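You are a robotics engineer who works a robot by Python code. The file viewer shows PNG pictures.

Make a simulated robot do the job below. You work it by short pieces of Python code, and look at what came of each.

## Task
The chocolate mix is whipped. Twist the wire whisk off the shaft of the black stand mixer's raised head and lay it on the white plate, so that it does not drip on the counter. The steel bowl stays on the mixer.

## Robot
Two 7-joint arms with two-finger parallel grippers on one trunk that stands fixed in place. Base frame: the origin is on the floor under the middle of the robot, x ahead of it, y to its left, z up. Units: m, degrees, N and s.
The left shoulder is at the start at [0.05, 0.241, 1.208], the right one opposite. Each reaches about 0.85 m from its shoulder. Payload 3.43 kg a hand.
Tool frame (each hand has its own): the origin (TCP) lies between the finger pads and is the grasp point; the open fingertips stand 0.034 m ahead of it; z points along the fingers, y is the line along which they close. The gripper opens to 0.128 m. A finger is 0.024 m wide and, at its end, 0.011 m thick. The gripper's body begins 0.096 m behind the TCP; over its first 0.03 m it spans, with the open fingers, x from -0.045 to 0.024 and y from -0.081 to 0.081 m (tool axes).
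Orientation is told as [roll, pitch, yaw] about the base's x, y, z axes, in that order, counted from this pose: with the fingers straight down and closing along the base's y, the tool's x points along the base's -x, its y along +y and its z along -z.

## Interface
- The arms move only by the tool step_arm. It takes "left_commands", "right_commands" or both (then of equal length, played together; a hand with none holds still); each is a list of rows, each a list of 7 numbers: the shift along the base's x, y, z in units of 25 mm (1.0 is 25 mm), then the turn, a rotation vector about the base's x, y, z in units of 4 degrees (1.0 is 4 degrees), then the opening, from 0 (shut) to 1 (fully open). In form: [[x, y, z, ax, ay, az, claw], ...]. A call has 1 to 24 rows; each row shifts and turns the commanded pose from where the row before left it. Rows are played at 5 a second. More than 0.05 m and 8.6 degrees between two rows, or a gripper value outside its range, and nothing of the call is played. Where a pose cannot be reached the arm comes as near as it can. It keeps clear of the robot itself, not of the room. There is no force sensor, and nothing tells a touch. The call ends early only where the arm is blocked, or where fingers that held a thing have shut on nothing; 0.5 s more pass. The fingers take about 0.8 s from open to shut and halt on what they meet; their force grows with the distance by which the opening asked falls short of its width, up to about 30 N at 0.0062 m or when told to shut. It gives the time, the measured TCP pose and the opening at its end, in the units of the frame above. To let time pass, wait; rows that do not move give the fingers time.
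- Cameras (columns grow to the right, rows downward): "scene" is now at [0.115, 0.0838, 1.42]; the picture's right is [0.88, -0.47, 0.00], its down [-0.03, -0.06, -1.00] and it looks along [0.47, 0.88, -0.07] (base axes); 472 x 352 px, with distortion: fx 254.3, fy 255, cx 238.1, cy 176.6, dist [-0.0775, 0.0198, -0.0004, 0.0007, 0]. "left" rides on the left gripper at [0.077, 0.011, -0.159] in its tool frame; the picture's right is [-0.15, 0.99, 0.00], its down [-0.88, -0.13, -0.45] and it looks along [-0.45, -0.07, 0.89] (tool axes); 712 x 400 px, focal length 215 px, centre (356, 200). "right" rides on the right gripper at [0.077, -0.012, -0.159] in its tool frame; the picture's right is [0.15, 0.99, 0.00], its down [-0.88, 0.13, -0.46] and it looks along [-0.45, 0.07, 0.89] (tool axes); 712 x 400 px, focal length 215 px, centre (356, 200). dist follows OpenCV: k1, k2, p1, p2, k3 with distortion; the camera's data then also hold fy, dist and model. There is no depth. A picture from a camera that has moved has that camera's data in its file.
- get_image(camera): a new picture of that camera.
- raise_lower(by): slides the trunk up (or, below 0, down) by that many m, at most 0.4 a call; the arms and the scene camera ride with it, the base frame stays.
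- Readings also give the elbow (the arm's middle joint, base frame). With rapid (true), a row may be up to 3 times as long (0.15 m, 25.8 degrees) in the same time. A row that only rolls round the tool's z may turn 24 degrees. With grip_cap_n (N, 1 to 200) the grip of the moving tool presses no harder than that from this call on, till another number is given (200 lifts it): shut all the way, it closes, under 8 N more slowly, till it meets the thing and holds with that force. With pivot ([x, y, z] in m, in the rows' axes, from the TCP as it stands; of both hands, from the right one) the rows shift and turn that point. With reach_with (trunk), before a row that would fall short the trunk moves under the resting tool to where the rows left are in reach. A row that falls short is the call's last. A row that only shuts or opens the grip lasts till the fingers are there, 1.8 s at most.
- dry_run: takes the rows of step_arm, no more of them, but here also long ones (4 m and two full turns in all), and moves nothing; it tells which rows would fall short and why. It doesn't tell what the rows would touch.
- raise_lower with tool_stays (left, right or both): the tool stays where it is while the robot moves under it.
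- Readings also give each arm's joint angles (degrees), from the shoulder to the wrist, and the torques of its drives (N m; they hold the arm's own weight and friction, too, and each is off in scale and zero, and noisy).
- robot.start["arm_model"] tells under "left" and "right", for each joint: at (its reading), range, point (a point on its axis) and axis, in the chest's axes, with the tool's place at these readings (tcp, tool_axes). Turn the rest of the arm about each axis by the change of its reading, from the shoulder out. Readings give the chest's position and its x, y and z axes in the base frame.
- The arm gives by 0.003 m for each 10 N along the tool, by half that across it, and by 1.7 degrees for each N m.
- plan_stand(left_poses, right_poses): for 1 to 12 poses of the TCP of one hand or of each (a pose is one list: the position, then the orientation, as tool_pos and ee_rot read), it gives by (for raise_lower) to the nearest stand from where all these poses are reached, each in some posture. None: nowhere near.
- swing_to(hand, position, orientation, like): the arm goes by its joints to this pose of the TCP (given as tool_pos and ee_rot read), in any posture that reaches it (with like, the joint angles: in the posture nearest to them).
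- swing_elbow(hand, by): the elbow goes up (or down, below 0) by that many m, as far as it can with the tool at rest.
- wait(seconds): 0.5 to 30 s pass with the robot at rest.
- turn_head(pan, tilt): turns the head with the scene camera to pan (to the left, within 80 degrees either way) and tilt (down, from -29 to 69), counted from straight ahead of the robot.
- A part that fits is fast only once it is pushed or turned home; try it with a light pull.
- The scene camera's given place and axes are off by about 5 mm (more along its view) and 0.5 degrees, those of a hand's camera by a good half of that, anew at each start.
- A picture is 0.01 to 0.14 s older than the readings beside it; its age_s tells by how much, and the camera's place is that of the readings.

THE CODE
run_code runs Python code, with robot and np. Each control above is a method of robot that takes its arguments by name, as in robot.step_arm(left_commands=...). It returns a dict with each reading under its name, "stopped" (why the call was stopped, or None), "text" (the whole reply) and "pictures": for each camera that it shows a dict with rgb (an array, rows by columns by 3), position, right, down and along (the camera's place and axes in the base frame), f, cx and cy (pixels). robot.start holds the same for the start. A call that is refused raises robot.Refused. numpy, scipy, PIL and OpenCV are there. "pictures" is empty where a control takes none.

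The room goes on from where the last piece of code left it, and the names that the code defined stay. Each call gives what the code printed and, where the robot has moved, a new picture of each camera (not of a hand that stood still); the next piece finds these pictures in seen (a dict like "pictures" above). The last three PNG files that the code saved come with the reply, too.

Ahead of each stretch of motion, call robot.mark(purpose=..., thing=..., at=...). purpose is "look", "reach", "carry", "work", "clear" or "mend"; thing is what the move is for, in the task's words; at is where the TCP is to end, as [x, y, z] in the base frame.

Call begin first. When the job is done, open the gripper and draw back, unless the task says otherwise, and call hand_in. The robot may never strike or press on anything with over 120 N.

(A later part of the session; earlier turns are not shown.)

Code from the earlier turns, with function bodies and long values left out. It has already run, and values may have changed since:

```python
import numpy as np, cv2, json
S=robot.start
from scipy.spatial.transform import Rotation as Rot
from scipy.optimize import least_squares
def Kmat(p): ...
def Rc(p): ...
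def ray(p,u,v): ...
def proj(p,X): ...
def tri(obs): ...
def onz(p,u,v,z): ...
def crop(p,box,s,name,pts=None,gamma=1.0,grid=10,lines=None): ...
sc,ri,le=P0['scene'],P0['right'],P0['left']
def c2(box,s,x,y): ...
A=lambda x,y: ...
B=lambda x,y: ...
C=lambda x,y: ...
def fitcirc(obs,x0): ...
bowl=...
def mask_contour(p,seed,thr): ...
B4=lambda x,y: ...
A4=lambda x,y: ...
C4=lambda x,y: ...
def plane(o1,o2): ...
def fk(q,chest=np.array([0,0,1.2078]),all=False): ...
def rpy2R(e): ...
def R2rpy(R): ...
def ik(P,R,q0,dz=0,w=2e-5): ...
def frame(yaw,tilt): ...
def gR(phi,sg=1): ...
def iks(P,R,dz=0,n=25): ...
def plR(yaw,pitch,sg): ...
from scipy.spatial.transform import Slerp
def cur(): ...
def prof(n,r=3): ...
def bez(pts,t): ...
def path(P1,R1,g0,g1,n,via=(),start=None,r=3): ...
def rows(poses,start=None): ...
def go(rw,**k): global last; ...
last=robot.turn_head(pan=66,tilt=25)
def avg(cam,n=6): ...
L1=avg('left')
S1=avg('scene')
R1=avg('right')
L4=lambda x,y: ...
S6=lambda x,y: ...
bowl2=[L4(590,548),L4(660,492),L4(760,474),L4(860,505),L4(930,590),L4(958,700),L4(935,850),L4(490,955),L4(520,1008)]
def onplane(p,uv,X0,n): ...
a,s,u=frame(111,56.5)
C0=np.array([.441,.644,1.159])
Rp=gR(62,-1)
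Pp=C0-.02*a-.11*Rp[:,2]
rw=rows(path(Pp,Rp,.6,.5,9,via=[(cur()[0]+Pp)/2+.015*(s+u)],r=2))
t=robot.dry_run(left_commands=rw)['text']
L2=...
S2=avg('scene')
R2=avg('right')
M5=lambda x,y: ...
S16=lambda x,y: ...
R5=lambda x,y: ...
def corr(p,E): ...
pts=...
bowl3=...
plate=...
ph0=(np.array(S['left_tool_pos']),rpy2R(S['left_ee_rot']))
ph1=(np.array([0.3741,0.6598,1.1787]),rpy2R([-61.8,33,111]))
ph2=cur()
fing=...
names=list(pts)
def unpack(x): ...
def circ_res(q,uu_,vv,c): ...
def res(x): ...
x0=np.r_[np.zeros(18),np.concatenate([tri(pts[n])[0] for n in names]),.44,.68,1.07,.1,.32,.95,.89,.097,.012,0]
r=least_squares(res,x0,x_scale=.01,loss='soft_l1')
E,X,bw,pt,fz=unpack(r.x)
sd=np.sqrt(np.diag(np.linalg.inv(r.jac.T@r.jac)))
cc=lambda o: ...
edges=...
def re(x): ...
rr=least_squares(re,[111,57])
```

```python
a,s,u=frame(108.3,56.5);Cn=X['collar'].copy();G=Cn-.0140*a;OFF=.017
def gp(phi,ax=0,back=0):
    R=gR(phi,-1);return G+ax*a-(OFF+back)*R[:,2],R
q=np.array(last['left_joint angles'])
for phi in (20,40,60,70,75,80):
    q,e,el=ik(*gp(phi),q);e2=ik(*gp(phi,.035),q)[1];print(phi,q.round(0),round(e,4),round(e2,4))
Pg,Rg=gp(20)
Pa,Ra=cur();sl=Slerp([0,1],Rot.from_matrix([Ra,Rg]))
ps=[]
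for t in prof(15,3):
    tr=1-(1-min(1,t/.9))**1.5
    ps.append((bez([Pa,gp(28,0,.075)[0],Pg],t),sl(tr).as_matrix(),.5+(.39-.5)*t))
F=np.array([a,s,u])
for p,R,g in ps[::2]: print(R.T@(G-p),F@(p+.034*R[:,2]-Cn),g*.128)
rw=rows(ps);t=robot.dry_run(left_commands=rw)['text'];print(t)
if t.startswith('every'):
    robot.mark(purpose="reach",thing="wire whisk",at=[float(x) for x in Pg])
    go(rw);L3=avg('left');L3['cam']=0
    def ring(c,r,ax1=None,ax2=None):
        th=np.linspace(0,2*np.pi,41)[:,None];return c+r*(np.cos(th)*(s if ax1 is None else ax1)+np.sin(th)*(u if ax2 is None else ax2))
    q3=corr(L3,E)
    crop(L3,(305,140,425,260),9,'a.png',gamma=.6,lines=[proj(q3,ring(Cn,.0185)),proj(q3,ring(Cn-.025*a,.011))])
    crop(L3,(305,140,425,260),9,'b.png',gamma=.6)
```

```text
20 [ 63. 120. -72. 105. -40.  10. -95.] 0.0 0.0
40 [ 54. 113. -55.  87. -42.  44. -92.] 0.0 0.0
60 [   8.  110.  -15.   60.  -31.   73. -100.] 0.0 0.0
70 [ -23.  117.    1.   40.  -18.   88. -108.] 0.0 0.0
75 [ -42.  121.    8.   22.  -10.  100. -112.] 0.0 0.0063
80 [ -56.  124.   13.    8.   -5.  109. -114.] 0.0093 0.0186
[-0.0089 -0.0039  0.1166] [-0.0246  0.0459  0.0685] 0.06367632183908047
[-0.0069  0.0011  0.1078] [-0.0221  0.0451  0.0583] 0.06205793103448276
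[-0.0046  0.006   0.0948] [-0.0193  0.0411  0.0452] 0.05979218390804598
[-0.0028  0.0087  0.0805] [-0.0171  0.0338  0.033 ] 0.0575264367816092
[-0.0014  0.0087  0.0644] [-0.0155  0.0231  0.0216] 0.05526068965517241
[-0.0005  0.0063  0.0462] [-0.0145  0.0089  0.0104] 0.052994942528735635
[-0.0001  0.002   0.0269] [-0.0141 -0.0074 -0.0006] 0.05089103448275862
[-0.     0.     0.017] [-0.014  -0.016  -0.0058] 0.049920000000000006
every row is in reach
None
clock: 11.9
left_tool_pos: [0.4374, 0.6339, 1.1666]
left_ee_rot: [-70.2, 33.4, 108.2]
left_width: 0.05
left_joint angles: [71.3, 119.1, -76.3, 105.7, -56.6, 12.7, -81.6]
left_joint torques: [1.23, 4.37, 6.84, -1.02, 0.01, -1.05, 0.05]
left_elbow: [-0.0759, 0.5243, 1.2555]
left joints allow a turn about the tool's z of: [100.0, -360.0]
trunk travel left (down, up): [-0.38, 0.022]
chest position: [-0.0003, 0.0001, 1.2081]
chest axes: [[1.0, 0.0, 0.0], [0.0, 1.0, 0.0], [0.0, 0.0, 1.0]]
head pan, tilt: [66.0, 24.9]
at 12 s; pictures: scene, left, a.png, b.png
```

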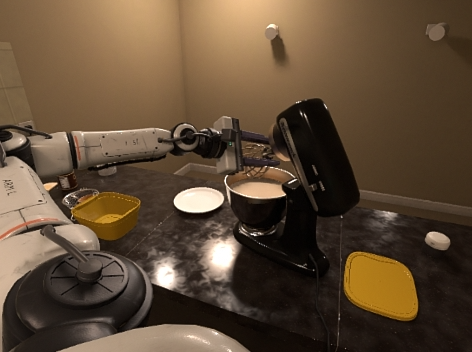

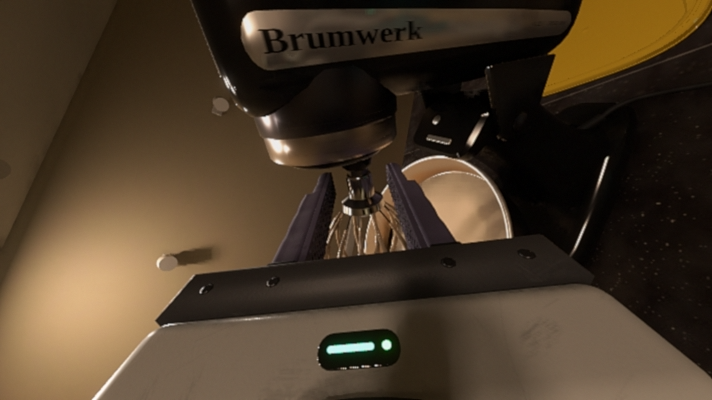

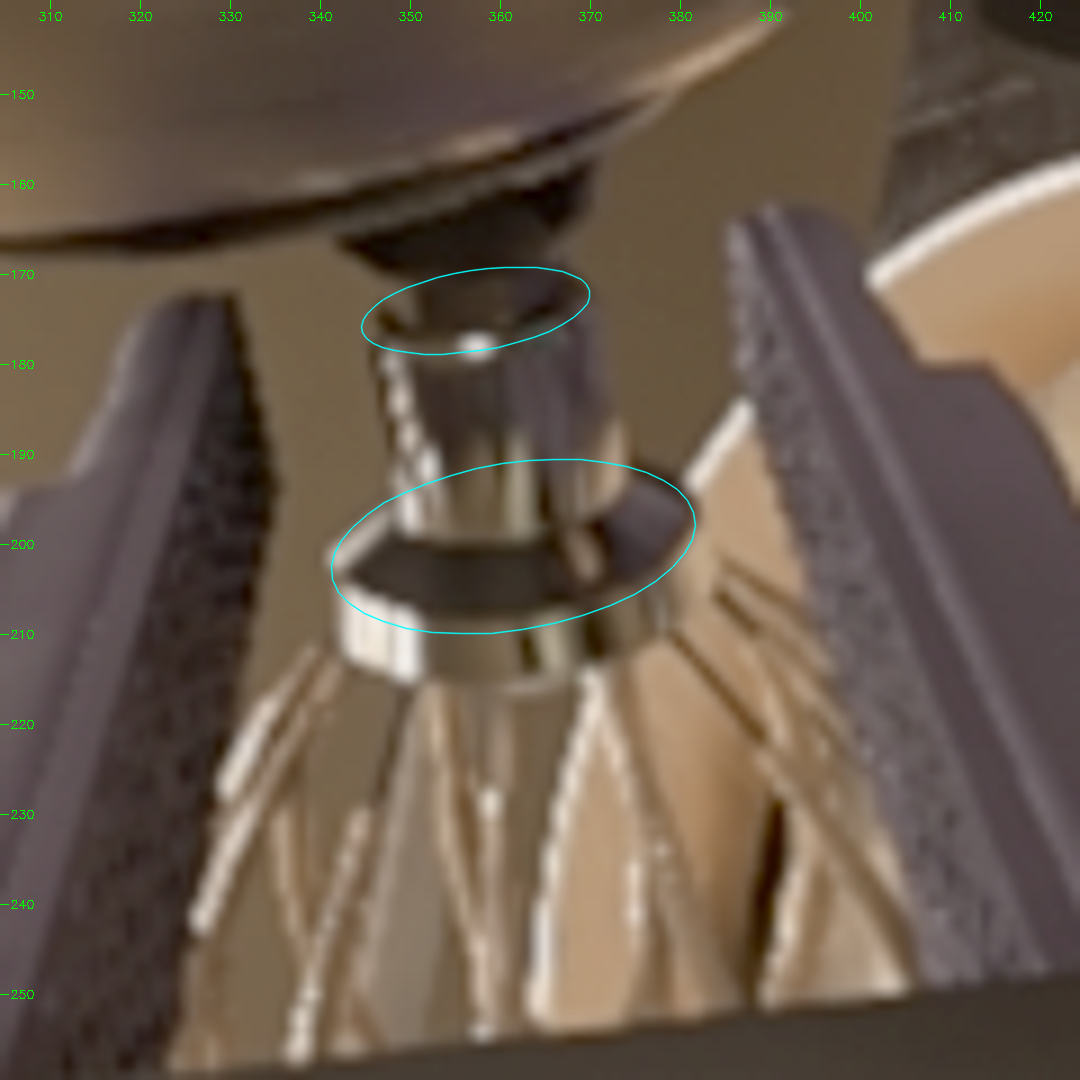

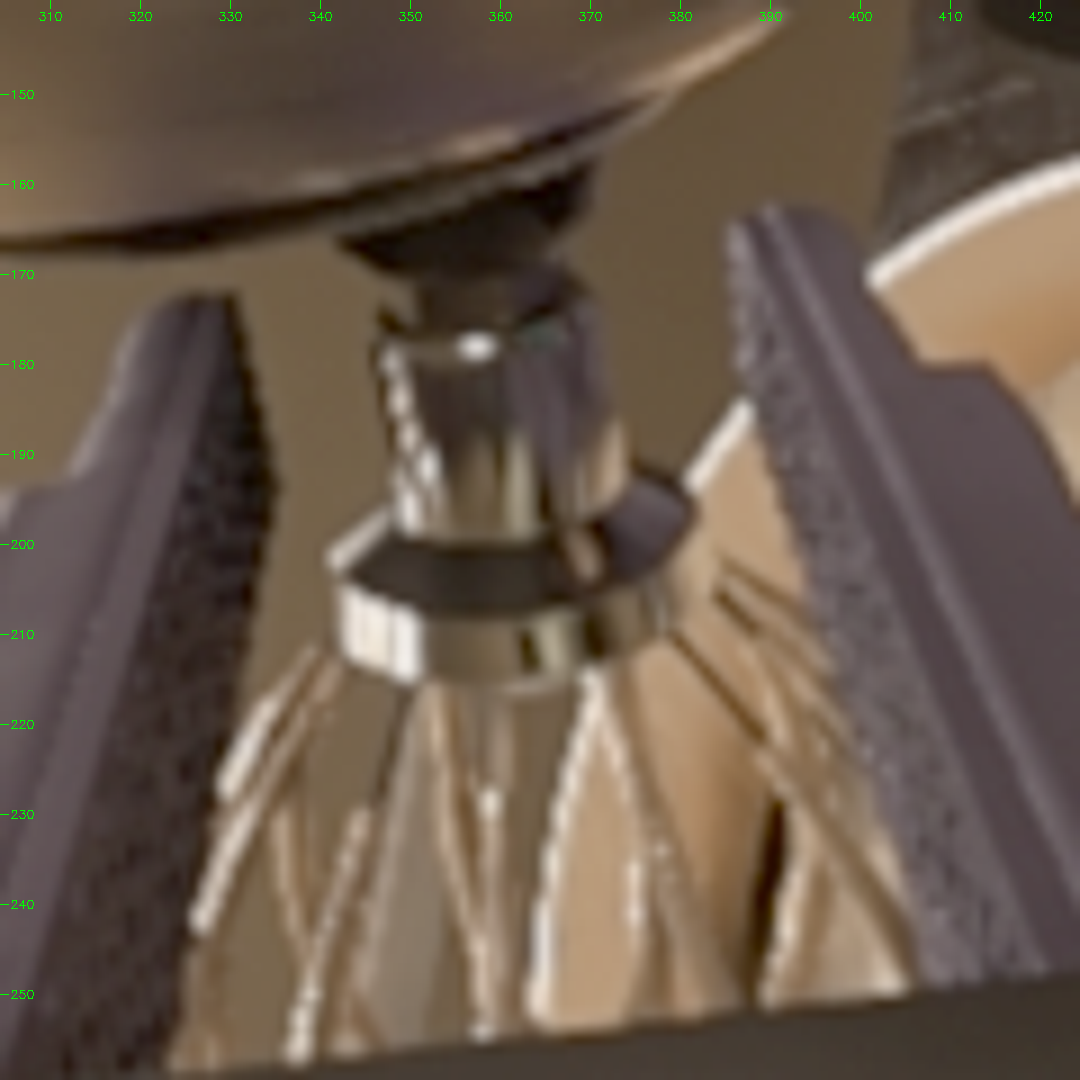

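```python
Pa,Ra=cur();print(Ra.T@(G-Pa))
G=Cn-.0165*a
cmd=(Pg,Rg)
Pg,Rg=gp(20)
log=[last]
robot.mark(purpose="reach",thing="wire whisk",at=[float(x) for x in Pg])
go(rows([(Pg,Rg,.3),(Pg,Rg,0)],start=cmd),grip_cap_n=25);cmd=(Pg,Rg);log.append(last)
def jac(q):
    P,R=fk(q);J=np.zeros((6,7))
    for i in range(7):
        d=np.zeros(7);d[i]=.01;p,r=fk(q+d);J[:3,i]=(p+OFF*r[:,2]-P-OFF*R[:,2])/np.radians(.01);J[3:,i]=Rot.from_matrix(r@R.T).as_rotvec()/np.radians(.01)
    return J
def status(ref=None):
    P,R=cur();print('dev asu mm',F@(P-cmd[0])*1000,'rot',F@Rot.from_matrix(R@cmd[1].T).as_rotvec(degrees=True))
    if ref is not None:
        dt=np.array(last['left_joint torques'])-ref['left_joint torques'];J=jac(np.array(last['left_joint angles']))
        f=np.linalg.lstsq(J[:3].T,dt,rcond=None)[0];print('dtau',dt,'force by hand asu',F@f,'res',dt-J[:3].T@f)
status(log[0])
L4_=avg('left');crop(L4_,(305,140,425,260),9,'a.png',gamma=.6)
```

```text
[-0.0011 -0.001   0.0164]
None
clock: 13.4
left_tool_pos: [0.4379, 0.632, 1.1681]
left_ee_rot: [-70.1, 33.5, 108.4]
left_width: 0.0212
left_joint angles: [69.9, 119.3, -75.1, 106.1, -57.0, 12.3, -80.4]
left_joint torques: [1.76, 4.66, 6.56, -0.97, 0.01, -0.93, -0.01]
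left_elbow: [-0.0763, 0.5207, 1.2606]
left joints allow a turn about the tool's z of: [100.0, -360.0]
trunk travel left (down, up): [-0.38, 0.022]
chest position: [-0.0003, 0.0001, 1.2081]
chest axes: [[1.0, 0.0, 0.0], [0.0, 1.0, 0.0], [0.0, 0.0, 1.0]]
head pan, tilt: [66.0, 24.9]
dev asu mm [-1.0432 -0.0482 -1.0404] rot [-0.1552 -0.0001  0.0834]
dtau [ 0.53  0.29 -0.28  0.05  0.    0.12 -0.06] force by hand asu [-0.1567  1.325   0.2402] res [ 0.4716 -0.0494 -0.3191 -0.0229 -0.0103  0.0705 -0.06  ]
at 13 s; pictures: scene, left, a.png
```

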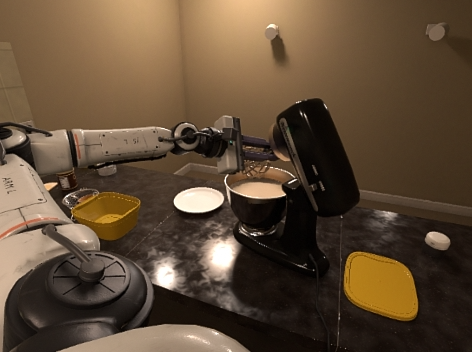

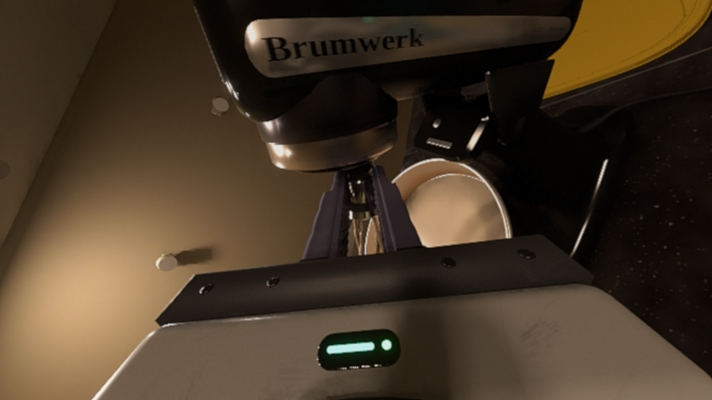

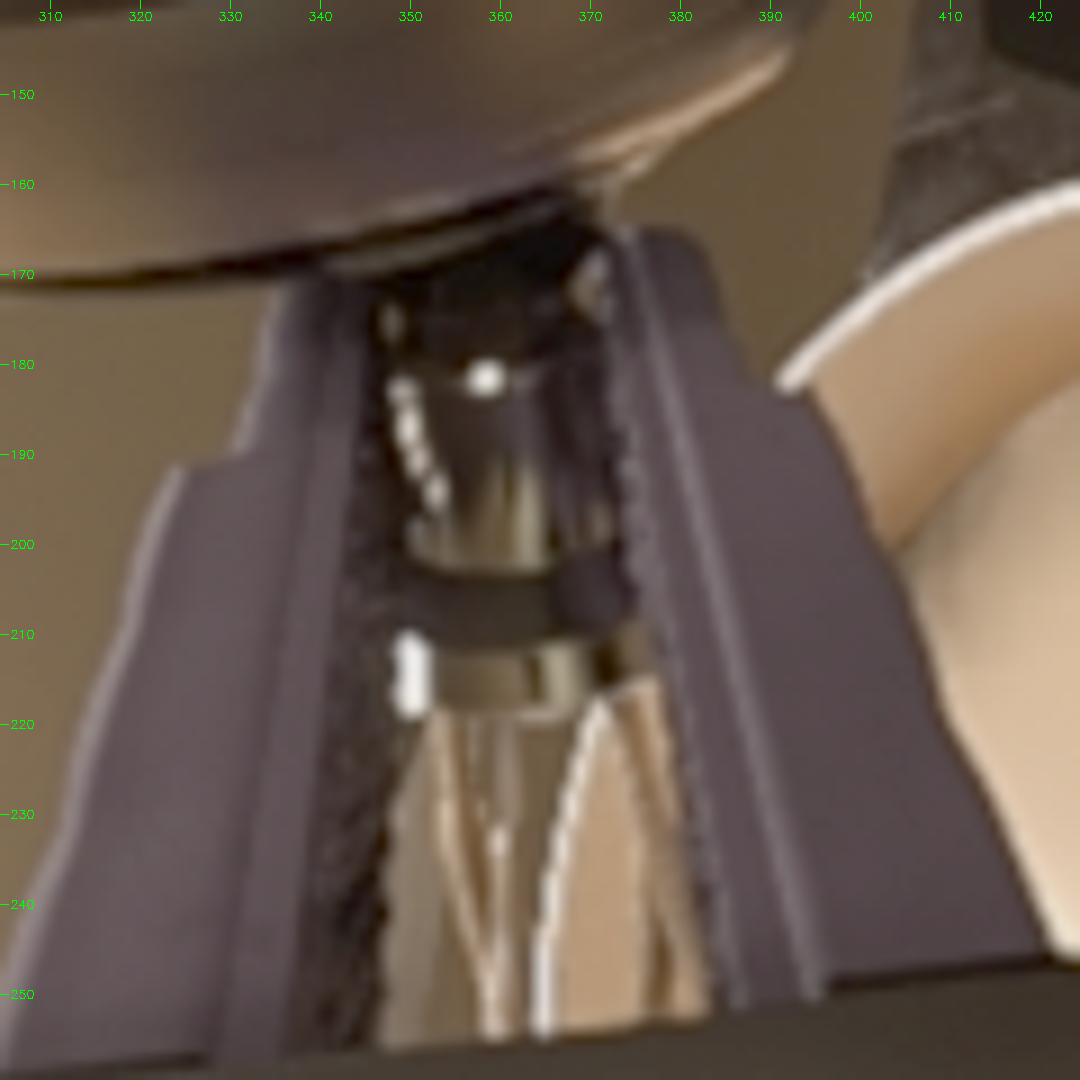

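```python
def arc(seq,g=0,**k):
    global cmd
    ps=[(*gp(p,x),g) for p,x in seq]
    go(rows(ps,start=cmd),**k);cmd=ps[-1][:2];log.append(last)
robot.mark(purpose="work",thing="wire whisk",at=[float(x) for x in gp(20,-.003)[0]])
arc([(20,-.0015),(20,-.003)]);status(log[1])
L5=avg('left');crop(L5,(305,140,425,260),9,'a.png',gamma=.6)
```

```text
None
clock: 14.1
left_tool_pos: [0.4379, 0.632, 1.1682]
left_ee_rot: [-69.9, 33.5, 108.5]
left_width: 0.0211
left_joint angles: [69.1, 119.5, -74.4, 106.3, -57.2, 12.2, -79.7]
left_joint torques: [2.74, 4.53, 8.19, 0.85, 0.15, -1.3, -0.05]
left_elbow: [-0.0738, 0.5196, 1.2637]
left joints allow a turn about the tool's z of: [100.0, -360.0]
trunk travel left (down, up): [-0.38, 0.022]
chest position: [0.0007, 0.0014, 1.2085]
chest axes: [[1.0, 0.0, -0.0002], [0.0, 1.0, -0.001], [0.0002, 0.001, 1.0]]
head pan, tilt: [66.0, 24.9]
dev asu mm [ 1.9016 -0.0482 -0.957 ] rot [-0.0104  0.0001  0.1668]
dtau [ 0.98 -0.13  1.63  1.82  0.14 -0.37 -0.04] force by hand asu [-4.3789  4.0227  0.929 ] res [-0.1827  0.0525  0.0231  0.1083 -0.0946 -0.2965 -0.0401]
at 14 s; pictures: scene, a.png
```

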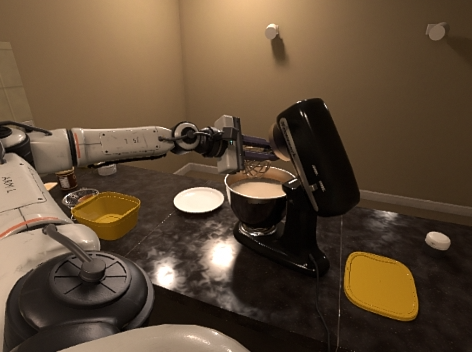

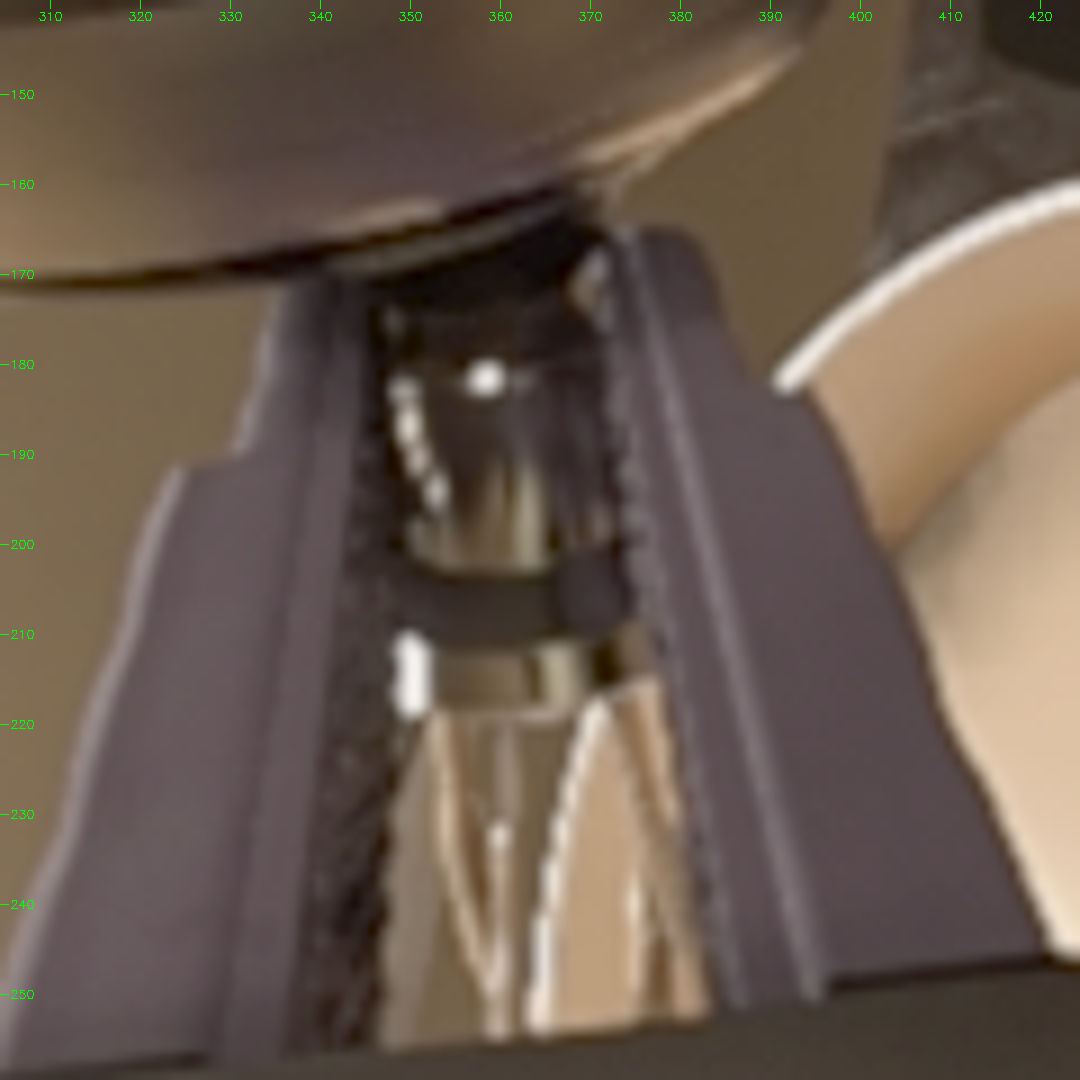

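```python
robot.mark(purpose="work",thing="wire whisk",at=[float(x) for x in gp(32,-.002)[0]])
arc([(22,-.003),(25.5,-.0025),(29,-.002),(32,-.002)]);status(log[1])
L6=avg('left');crop(L6,(305,140,425,260),9,'a.png',gamma=.6)
R6=avg('right');crop(R6,(600,205,712,290),9,'b.png',gamma=.6);crop(R2,(600,205,712,290),9,'c.png',gamma=.6)
```

```text
None
clock: 15.2
left_tool_pos: [0.4391, 0.635, 1.1713]
left_ee_rot: [-57.8, 33.5, 108.4]
left_width: 0.0209
left_joint angles: [70.6, 114.6, -67.5, 95.9, -53.3, 34.6, -83.9]
left_joint torques: [2.28, 4.42, 7.43, 0.42, 0.36, -1.06, -0.04]
left_elbow: [-0.0534, 0.5339, 1.251]
left joints allow a turn about the tool's z of: [90.0, -340.0]
trunk travel left (down, up): [-0.38, 0.022]
chest position: [-0.0002, -0.0004, 1.2081]
chest axes: [[1.0, 0.0001, 0.0], [-0.0001, 1.0, -0.0004], [0.0, 0.0004, 1.0]]
head pan, tilt: [66.0, 24.9]
dev asu mm [ 1.2515 -0.5715 -0.2022] rot [0.1448 0.0001 0.0834]
dtau [ 0.52 -0.24  0.87  1.39  0.35 -0.13 -0.03] force by hand asu [-2.8975  2.4409  0.2042] res [-0.1237  0.1079 -0.0148  0.1954 -0.0803 -0.3347 -0.0301]
at 15 s; pictures: scene, left, a.png, b.png, c.png
```

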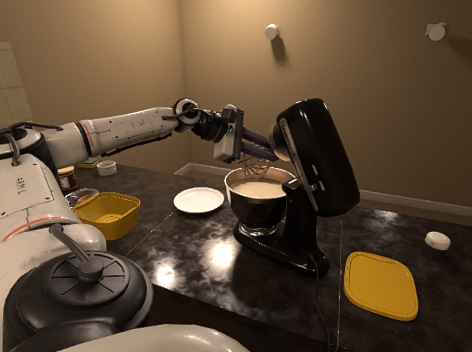

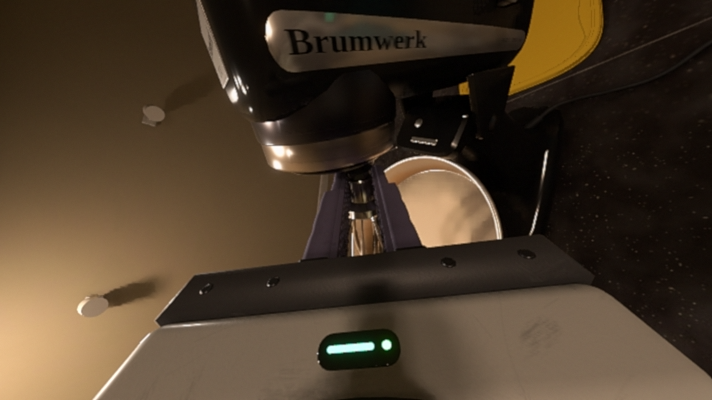

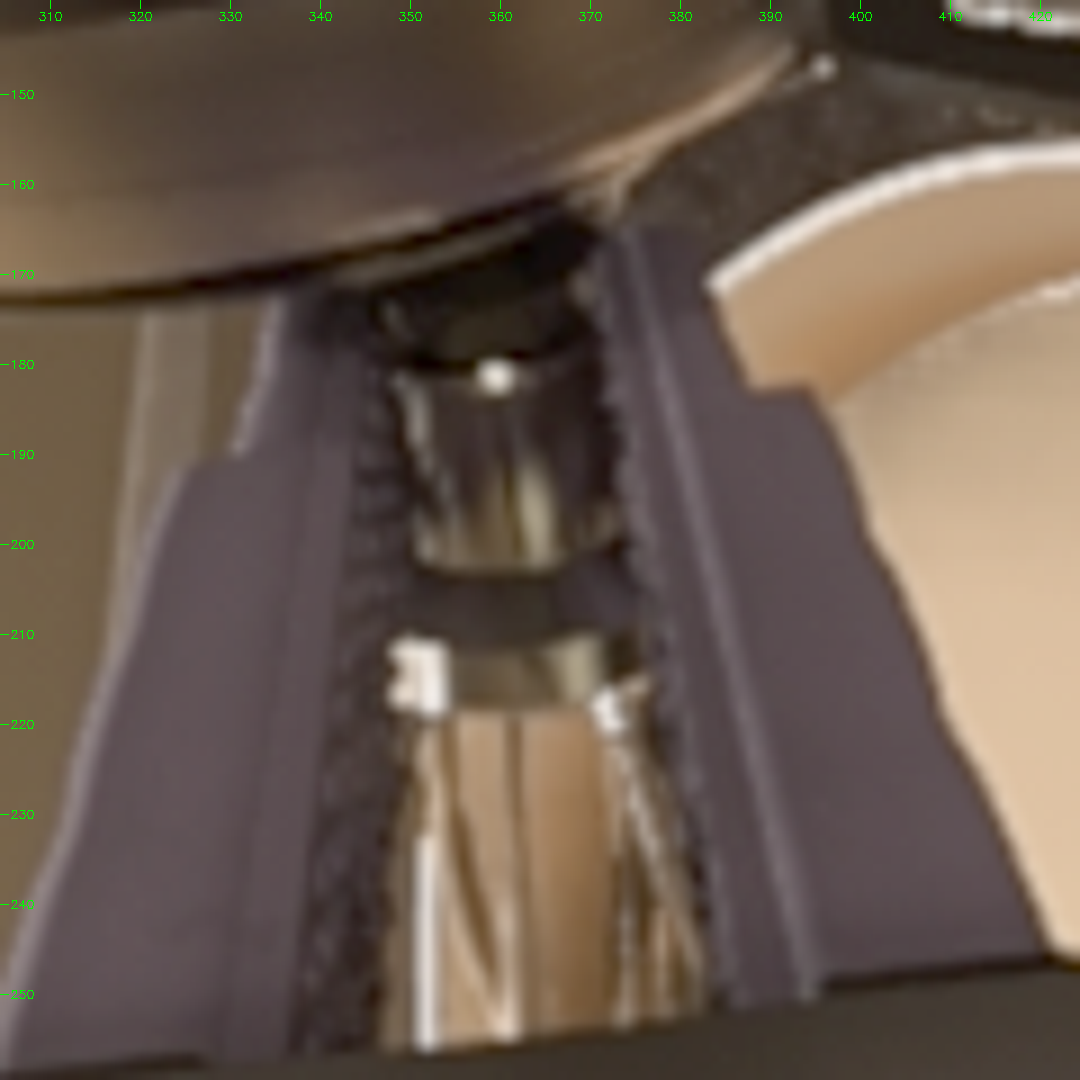

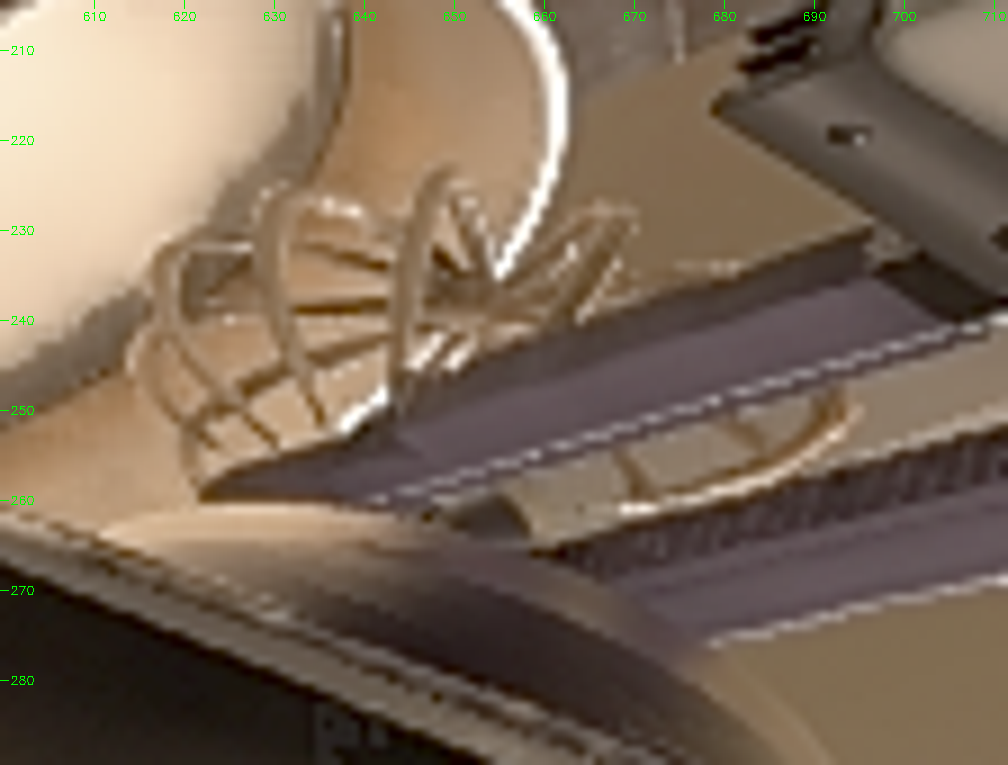

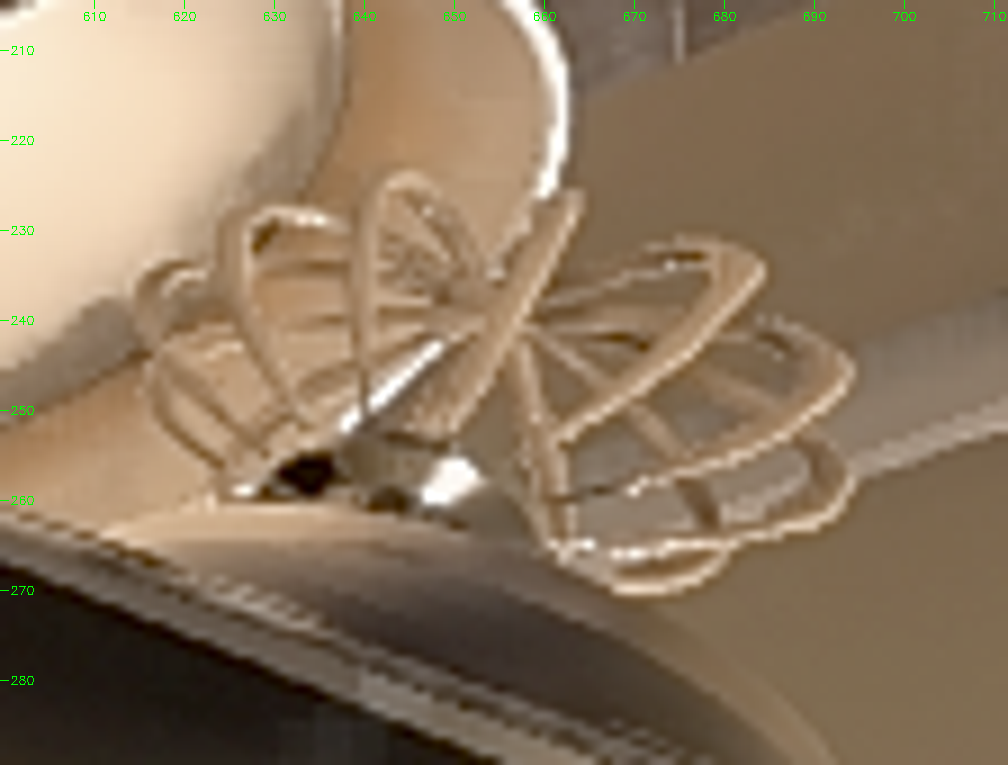

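```python
robot.mark(purpose="work",thing="wire whisk",at=[float(x) for x in gp(55,0)[0]])
arc([(34,-.002),(38,-.0015),(42,-.001),(46,-.001),(50,-.0005),(53,0),(55,0)]);status()
L7=avg('left');crop(L7,(305,140,425,260),9,'a.png',gamma=.6)
R7=avg('right');crop(R7,(600,205,712,290),9,'b.png',gamma=.6)
```

```text
None
clock: 17.3
left_tool_pos: [0.4414, 0.6388, 1.1751]
left_ee_rot: [-35.2, 33.5, 108.4]
left_width: 0.0209
left_joint angles: [65.1, 95.9, -43.3, 68.6, -62.6, 77.5, -85.4]
left_joint torques: [4.67, 6.69, 5.58, 1.5, 0.97, -0.24, 0.0]
left_elbow: [0.0411, 0.551, 1.2285]
left joints allow a turn about the tool's z of: [80.0, -260.0]
trunk travel left (down, up): [-0.38, 0.022]
chest position: [-0.0001, -0.0004, 1.2081]
chest axes: [[1.0, 0.0, -0.0001], [0.0, 1.0, -0.0004], [0.0001, 0.0004, 1.0]]
head pan, tilt: [66.0, 24.9]
dev asu mm [-0.4395  0.7176 -0.3577] rot [-0.2552 -0.0001  0.0834]
at 17 s; pictures: scene, left, a.png, b.png
```

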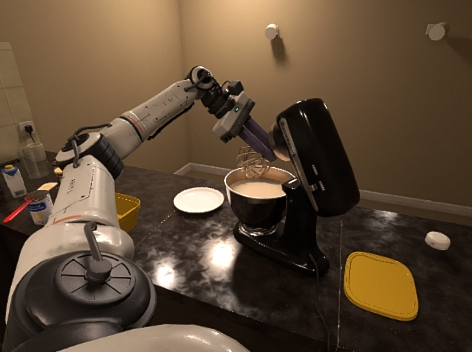

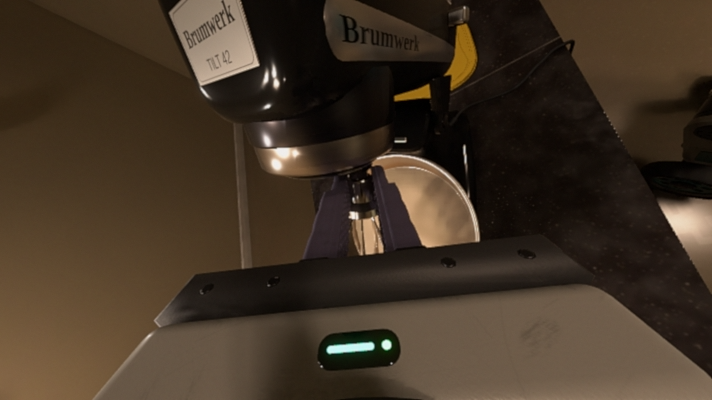

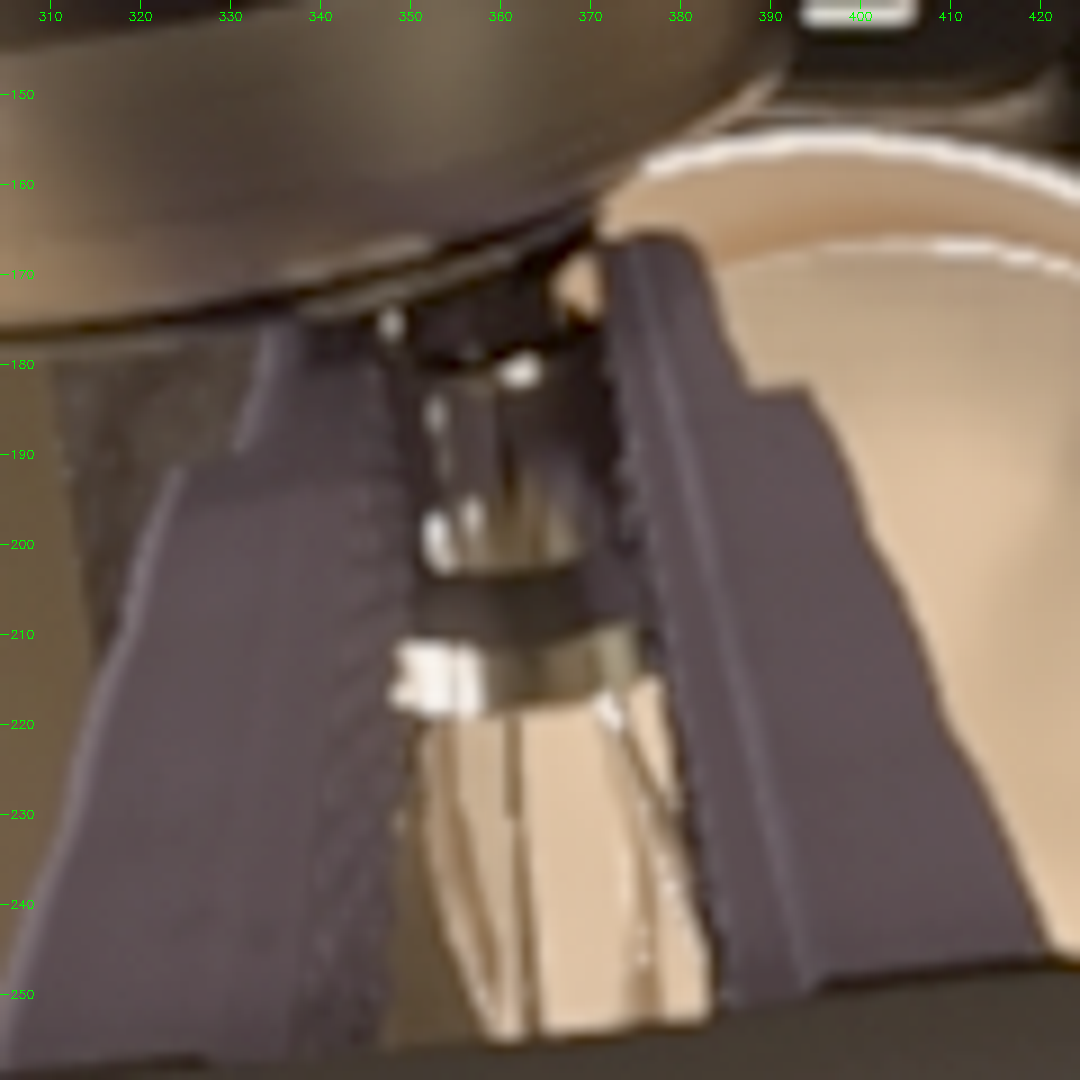

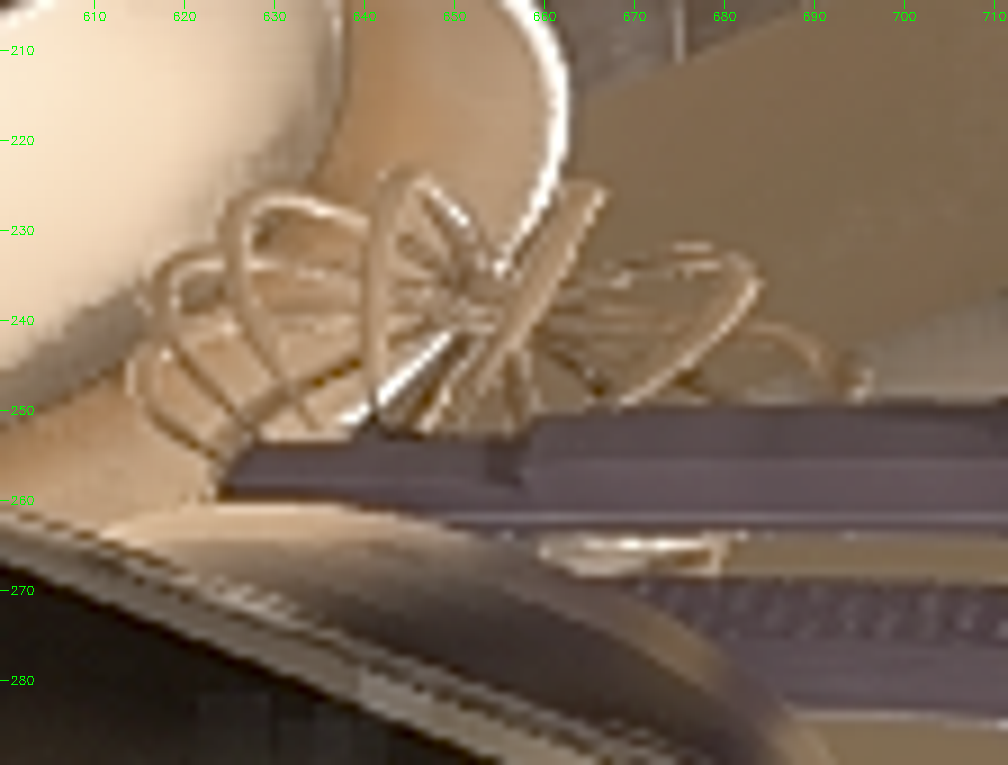

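```python
seq=[(57,0),(60,.0005),(63,.001),(65.5,.002),(67,.003)]
print(robot.dry_run(left_commands=rows([(*gp(p,x),0) for p,x in seq+[(67,.02),(67,.04)]],start=cmd))['text'])
robot.mark(purpose="work",thing="wire whisk",at=[float(x) for x in gp(67,.003)[0]])
arc(seq);status()
L8=avg('left');crop(L8,(305,140,425,260),9,'a.png',gamma=.6)
R8=avg('right');crop(R8,(600,205,712,290),9,'b.png',gamma=.6)
```

```text
every row is in reach
None
clock: 18.8
left_tool_pos: [0.4442, 0.644, 1.174]
left_ee_rot: [-22.6, 33.4, 108.3]
left_width: 0.0209
left_joint angles: [81.7, 76.7, -34.5, 46.6, -88.0, 105.4, -90.2]
left_joint torques: [7.73, 2.44, 3.2, 2.9, 0.62, -0.26, -0.03]
left_elbow: [0.1353, 0.5407, 1.2117]
left joints allow a turn about the tool's z of: [80.0, -260.0]
trunk travel left (down, up): [-0.38, 0.022]
chest position: [-0.0002, -0.0006, 1.2081]
chest axes: [[1.0, 0.0, 0.0], [0.0, 1.0, -0.0001], [0.0, 0.0001, 1.0]]
head pan, tilt: [66.0, 24.9]
dev asu mm [ 0.5514 -0.4652 -0.7583] rot [ 0.4    -0.1     0.0003]
at 19 s; pictures: scene, left, a.png, b.png
```

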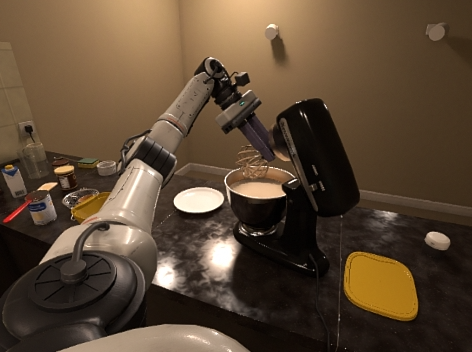

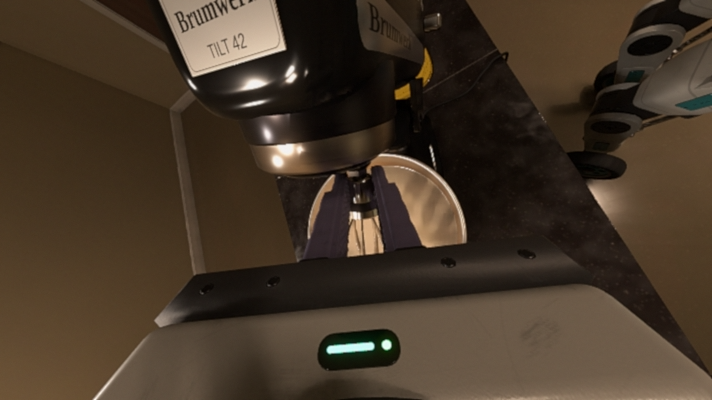

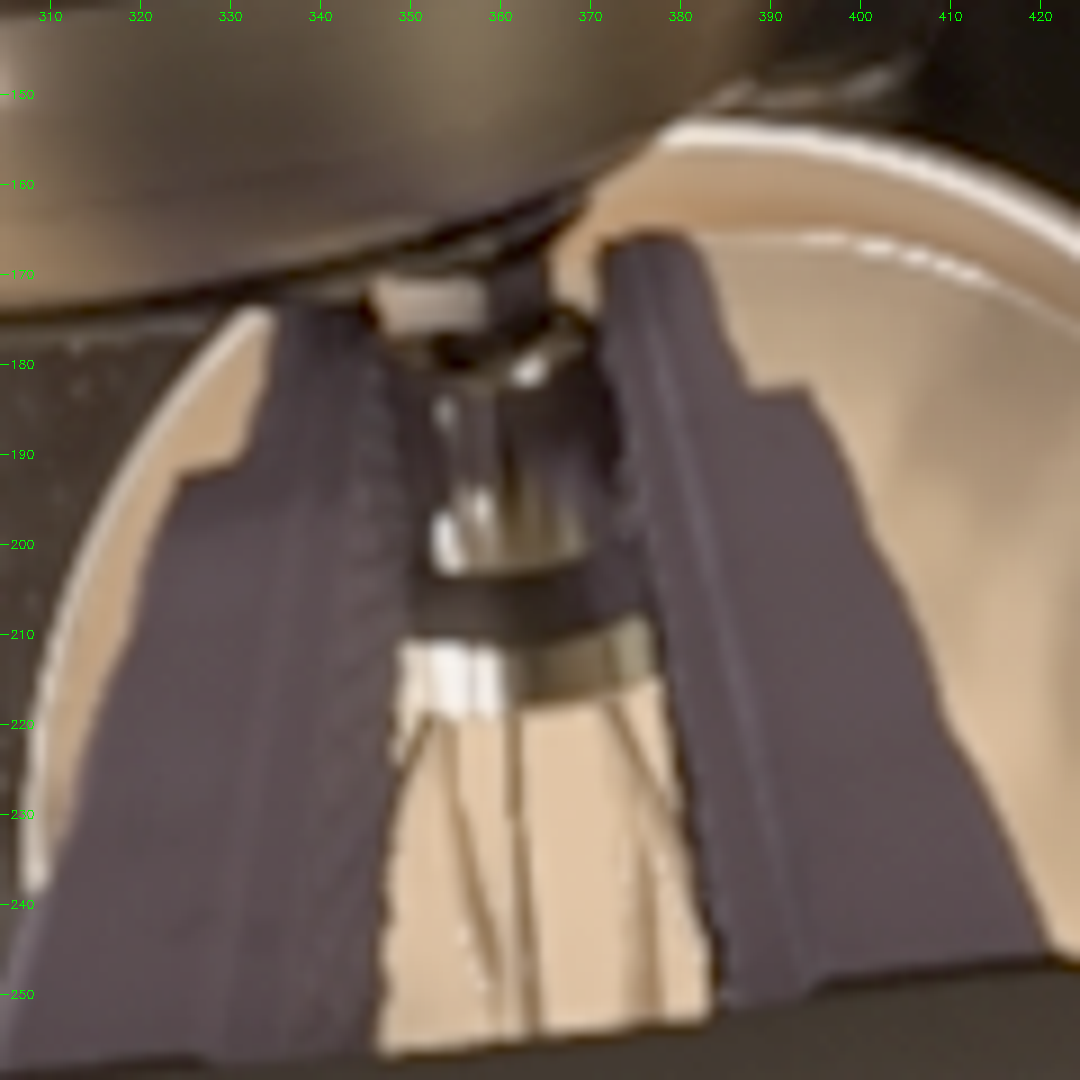

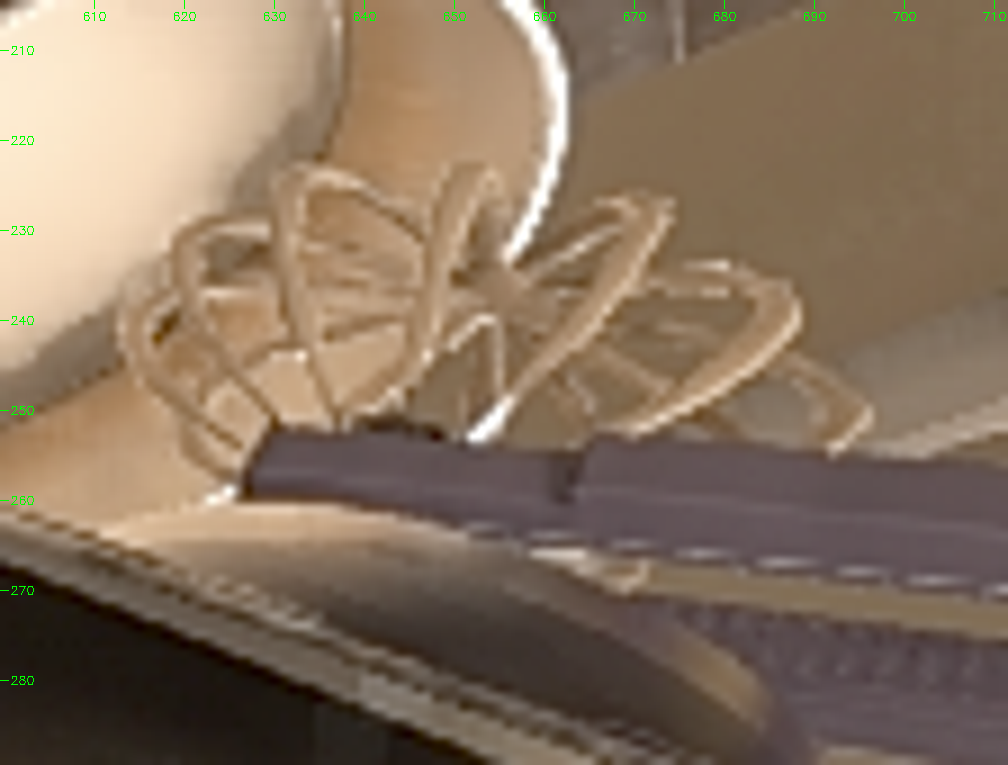

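```python
robot.mark(purpose="work",thing="wire whisk",at=[float(x) for x in gp(67,.03)[0]])
ref=last
arc([(67,.005),(67,.008)]);status(ref)
if abs(a@(cur()[0]-cmd[0]))<.002:
    arc([(67,.012),(67,.017),(67,.022),(67,.027),(67,.03)]);status(ref)
L9=avg('left');crop(L9,(295,120,435,260),8,'a.png',gamma=.6)
S9=avg('scene');crop(S9,(200,110,310,200),10,'b.png',gamma=.6)
```

```text
None
clock: 19.5
left_tool_pos: [0.4426, 0.6462, 1.1723]
left_ee_rot: [-23.0, 33.6, 108.3]
left_width: 0.0209
left_joint angles: [81.7, 76.7, -34.6, 45.6, -88.2, 105.2, -91.2]
left_joint torques: [6.26, 2.83, 2.85, 3.04, 0.42, 0.15, -0.04]
left_elbow: [0.1353, 0.5407, 1.2117]
left joints allow a turn about the tool's z of: [80.0, -260.0]
trunk travel left (down, up): [-0.38, 0.022]
chest position: [-0.0003, -0.0007, 1.2081]
chest axes: [[1.0, 0.0, 0.0001], [0.0, 1.0, 0.0], [-0.0001, 0.0, 1.0]]
head pan, tilt: [66.0, 24.9]
dev asu mm [-1.3496  0.3631 -0.7457] rot [-0.   0.1  0. ]
dtau [-1.47  0.39 -0.35  0.14 -0.2   0.41 -0.01] force by hand asu [ 1.0755  1.7671 -1.9288] res [-0.5032  0.1631  0.37    0.432   0.0756 -0.185  -0.0101]
None
clock: 20.8
left_tool_pos: [0.4362, 0.6642, 1.159]
left_ee_rot: [-22.6, 33.7, 108.5]
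left_width: 0.0209
left_joint angles: [83.4, 75.9, -35.2, 39.8, -90.5, 105.7, -96.3]
left_joint torques: [8.15, 2.16, 3.27, 3.76, 0.6, -0.42, 0.02]
left_elbow: [0.1395, 0.5366, 1.2169]
left joints allow a turn about the tool's z of: [70.0, -260.0]
trunk travel left (down, up): [-0.38, 0.022]
chest position: [-0.0001, -0.0005, 1.2081]
chest axes: [[1.0, 0.0, -0.0001], [0.0, 1.0, -0.0002], [0.0001, 0.0002, 1.0]]
head pan, tilt: [66.0, 24.9]
dev asu mm [-0.0823  0.7876 -1.2949] rot [0.2893 0.2006 0.1659]
dtau [ 0.42 -0.28  0.07  0.86 -0.02 -0.16  0.05] force by hand asu [-1.0221 -0.3644  0.4456] res [ 0.0165  0.082  -0.2224  0.6013 -0.2814 -0.0613  0.05  ]
at 21 s; pictures: scene, left, a.png, b.png
```

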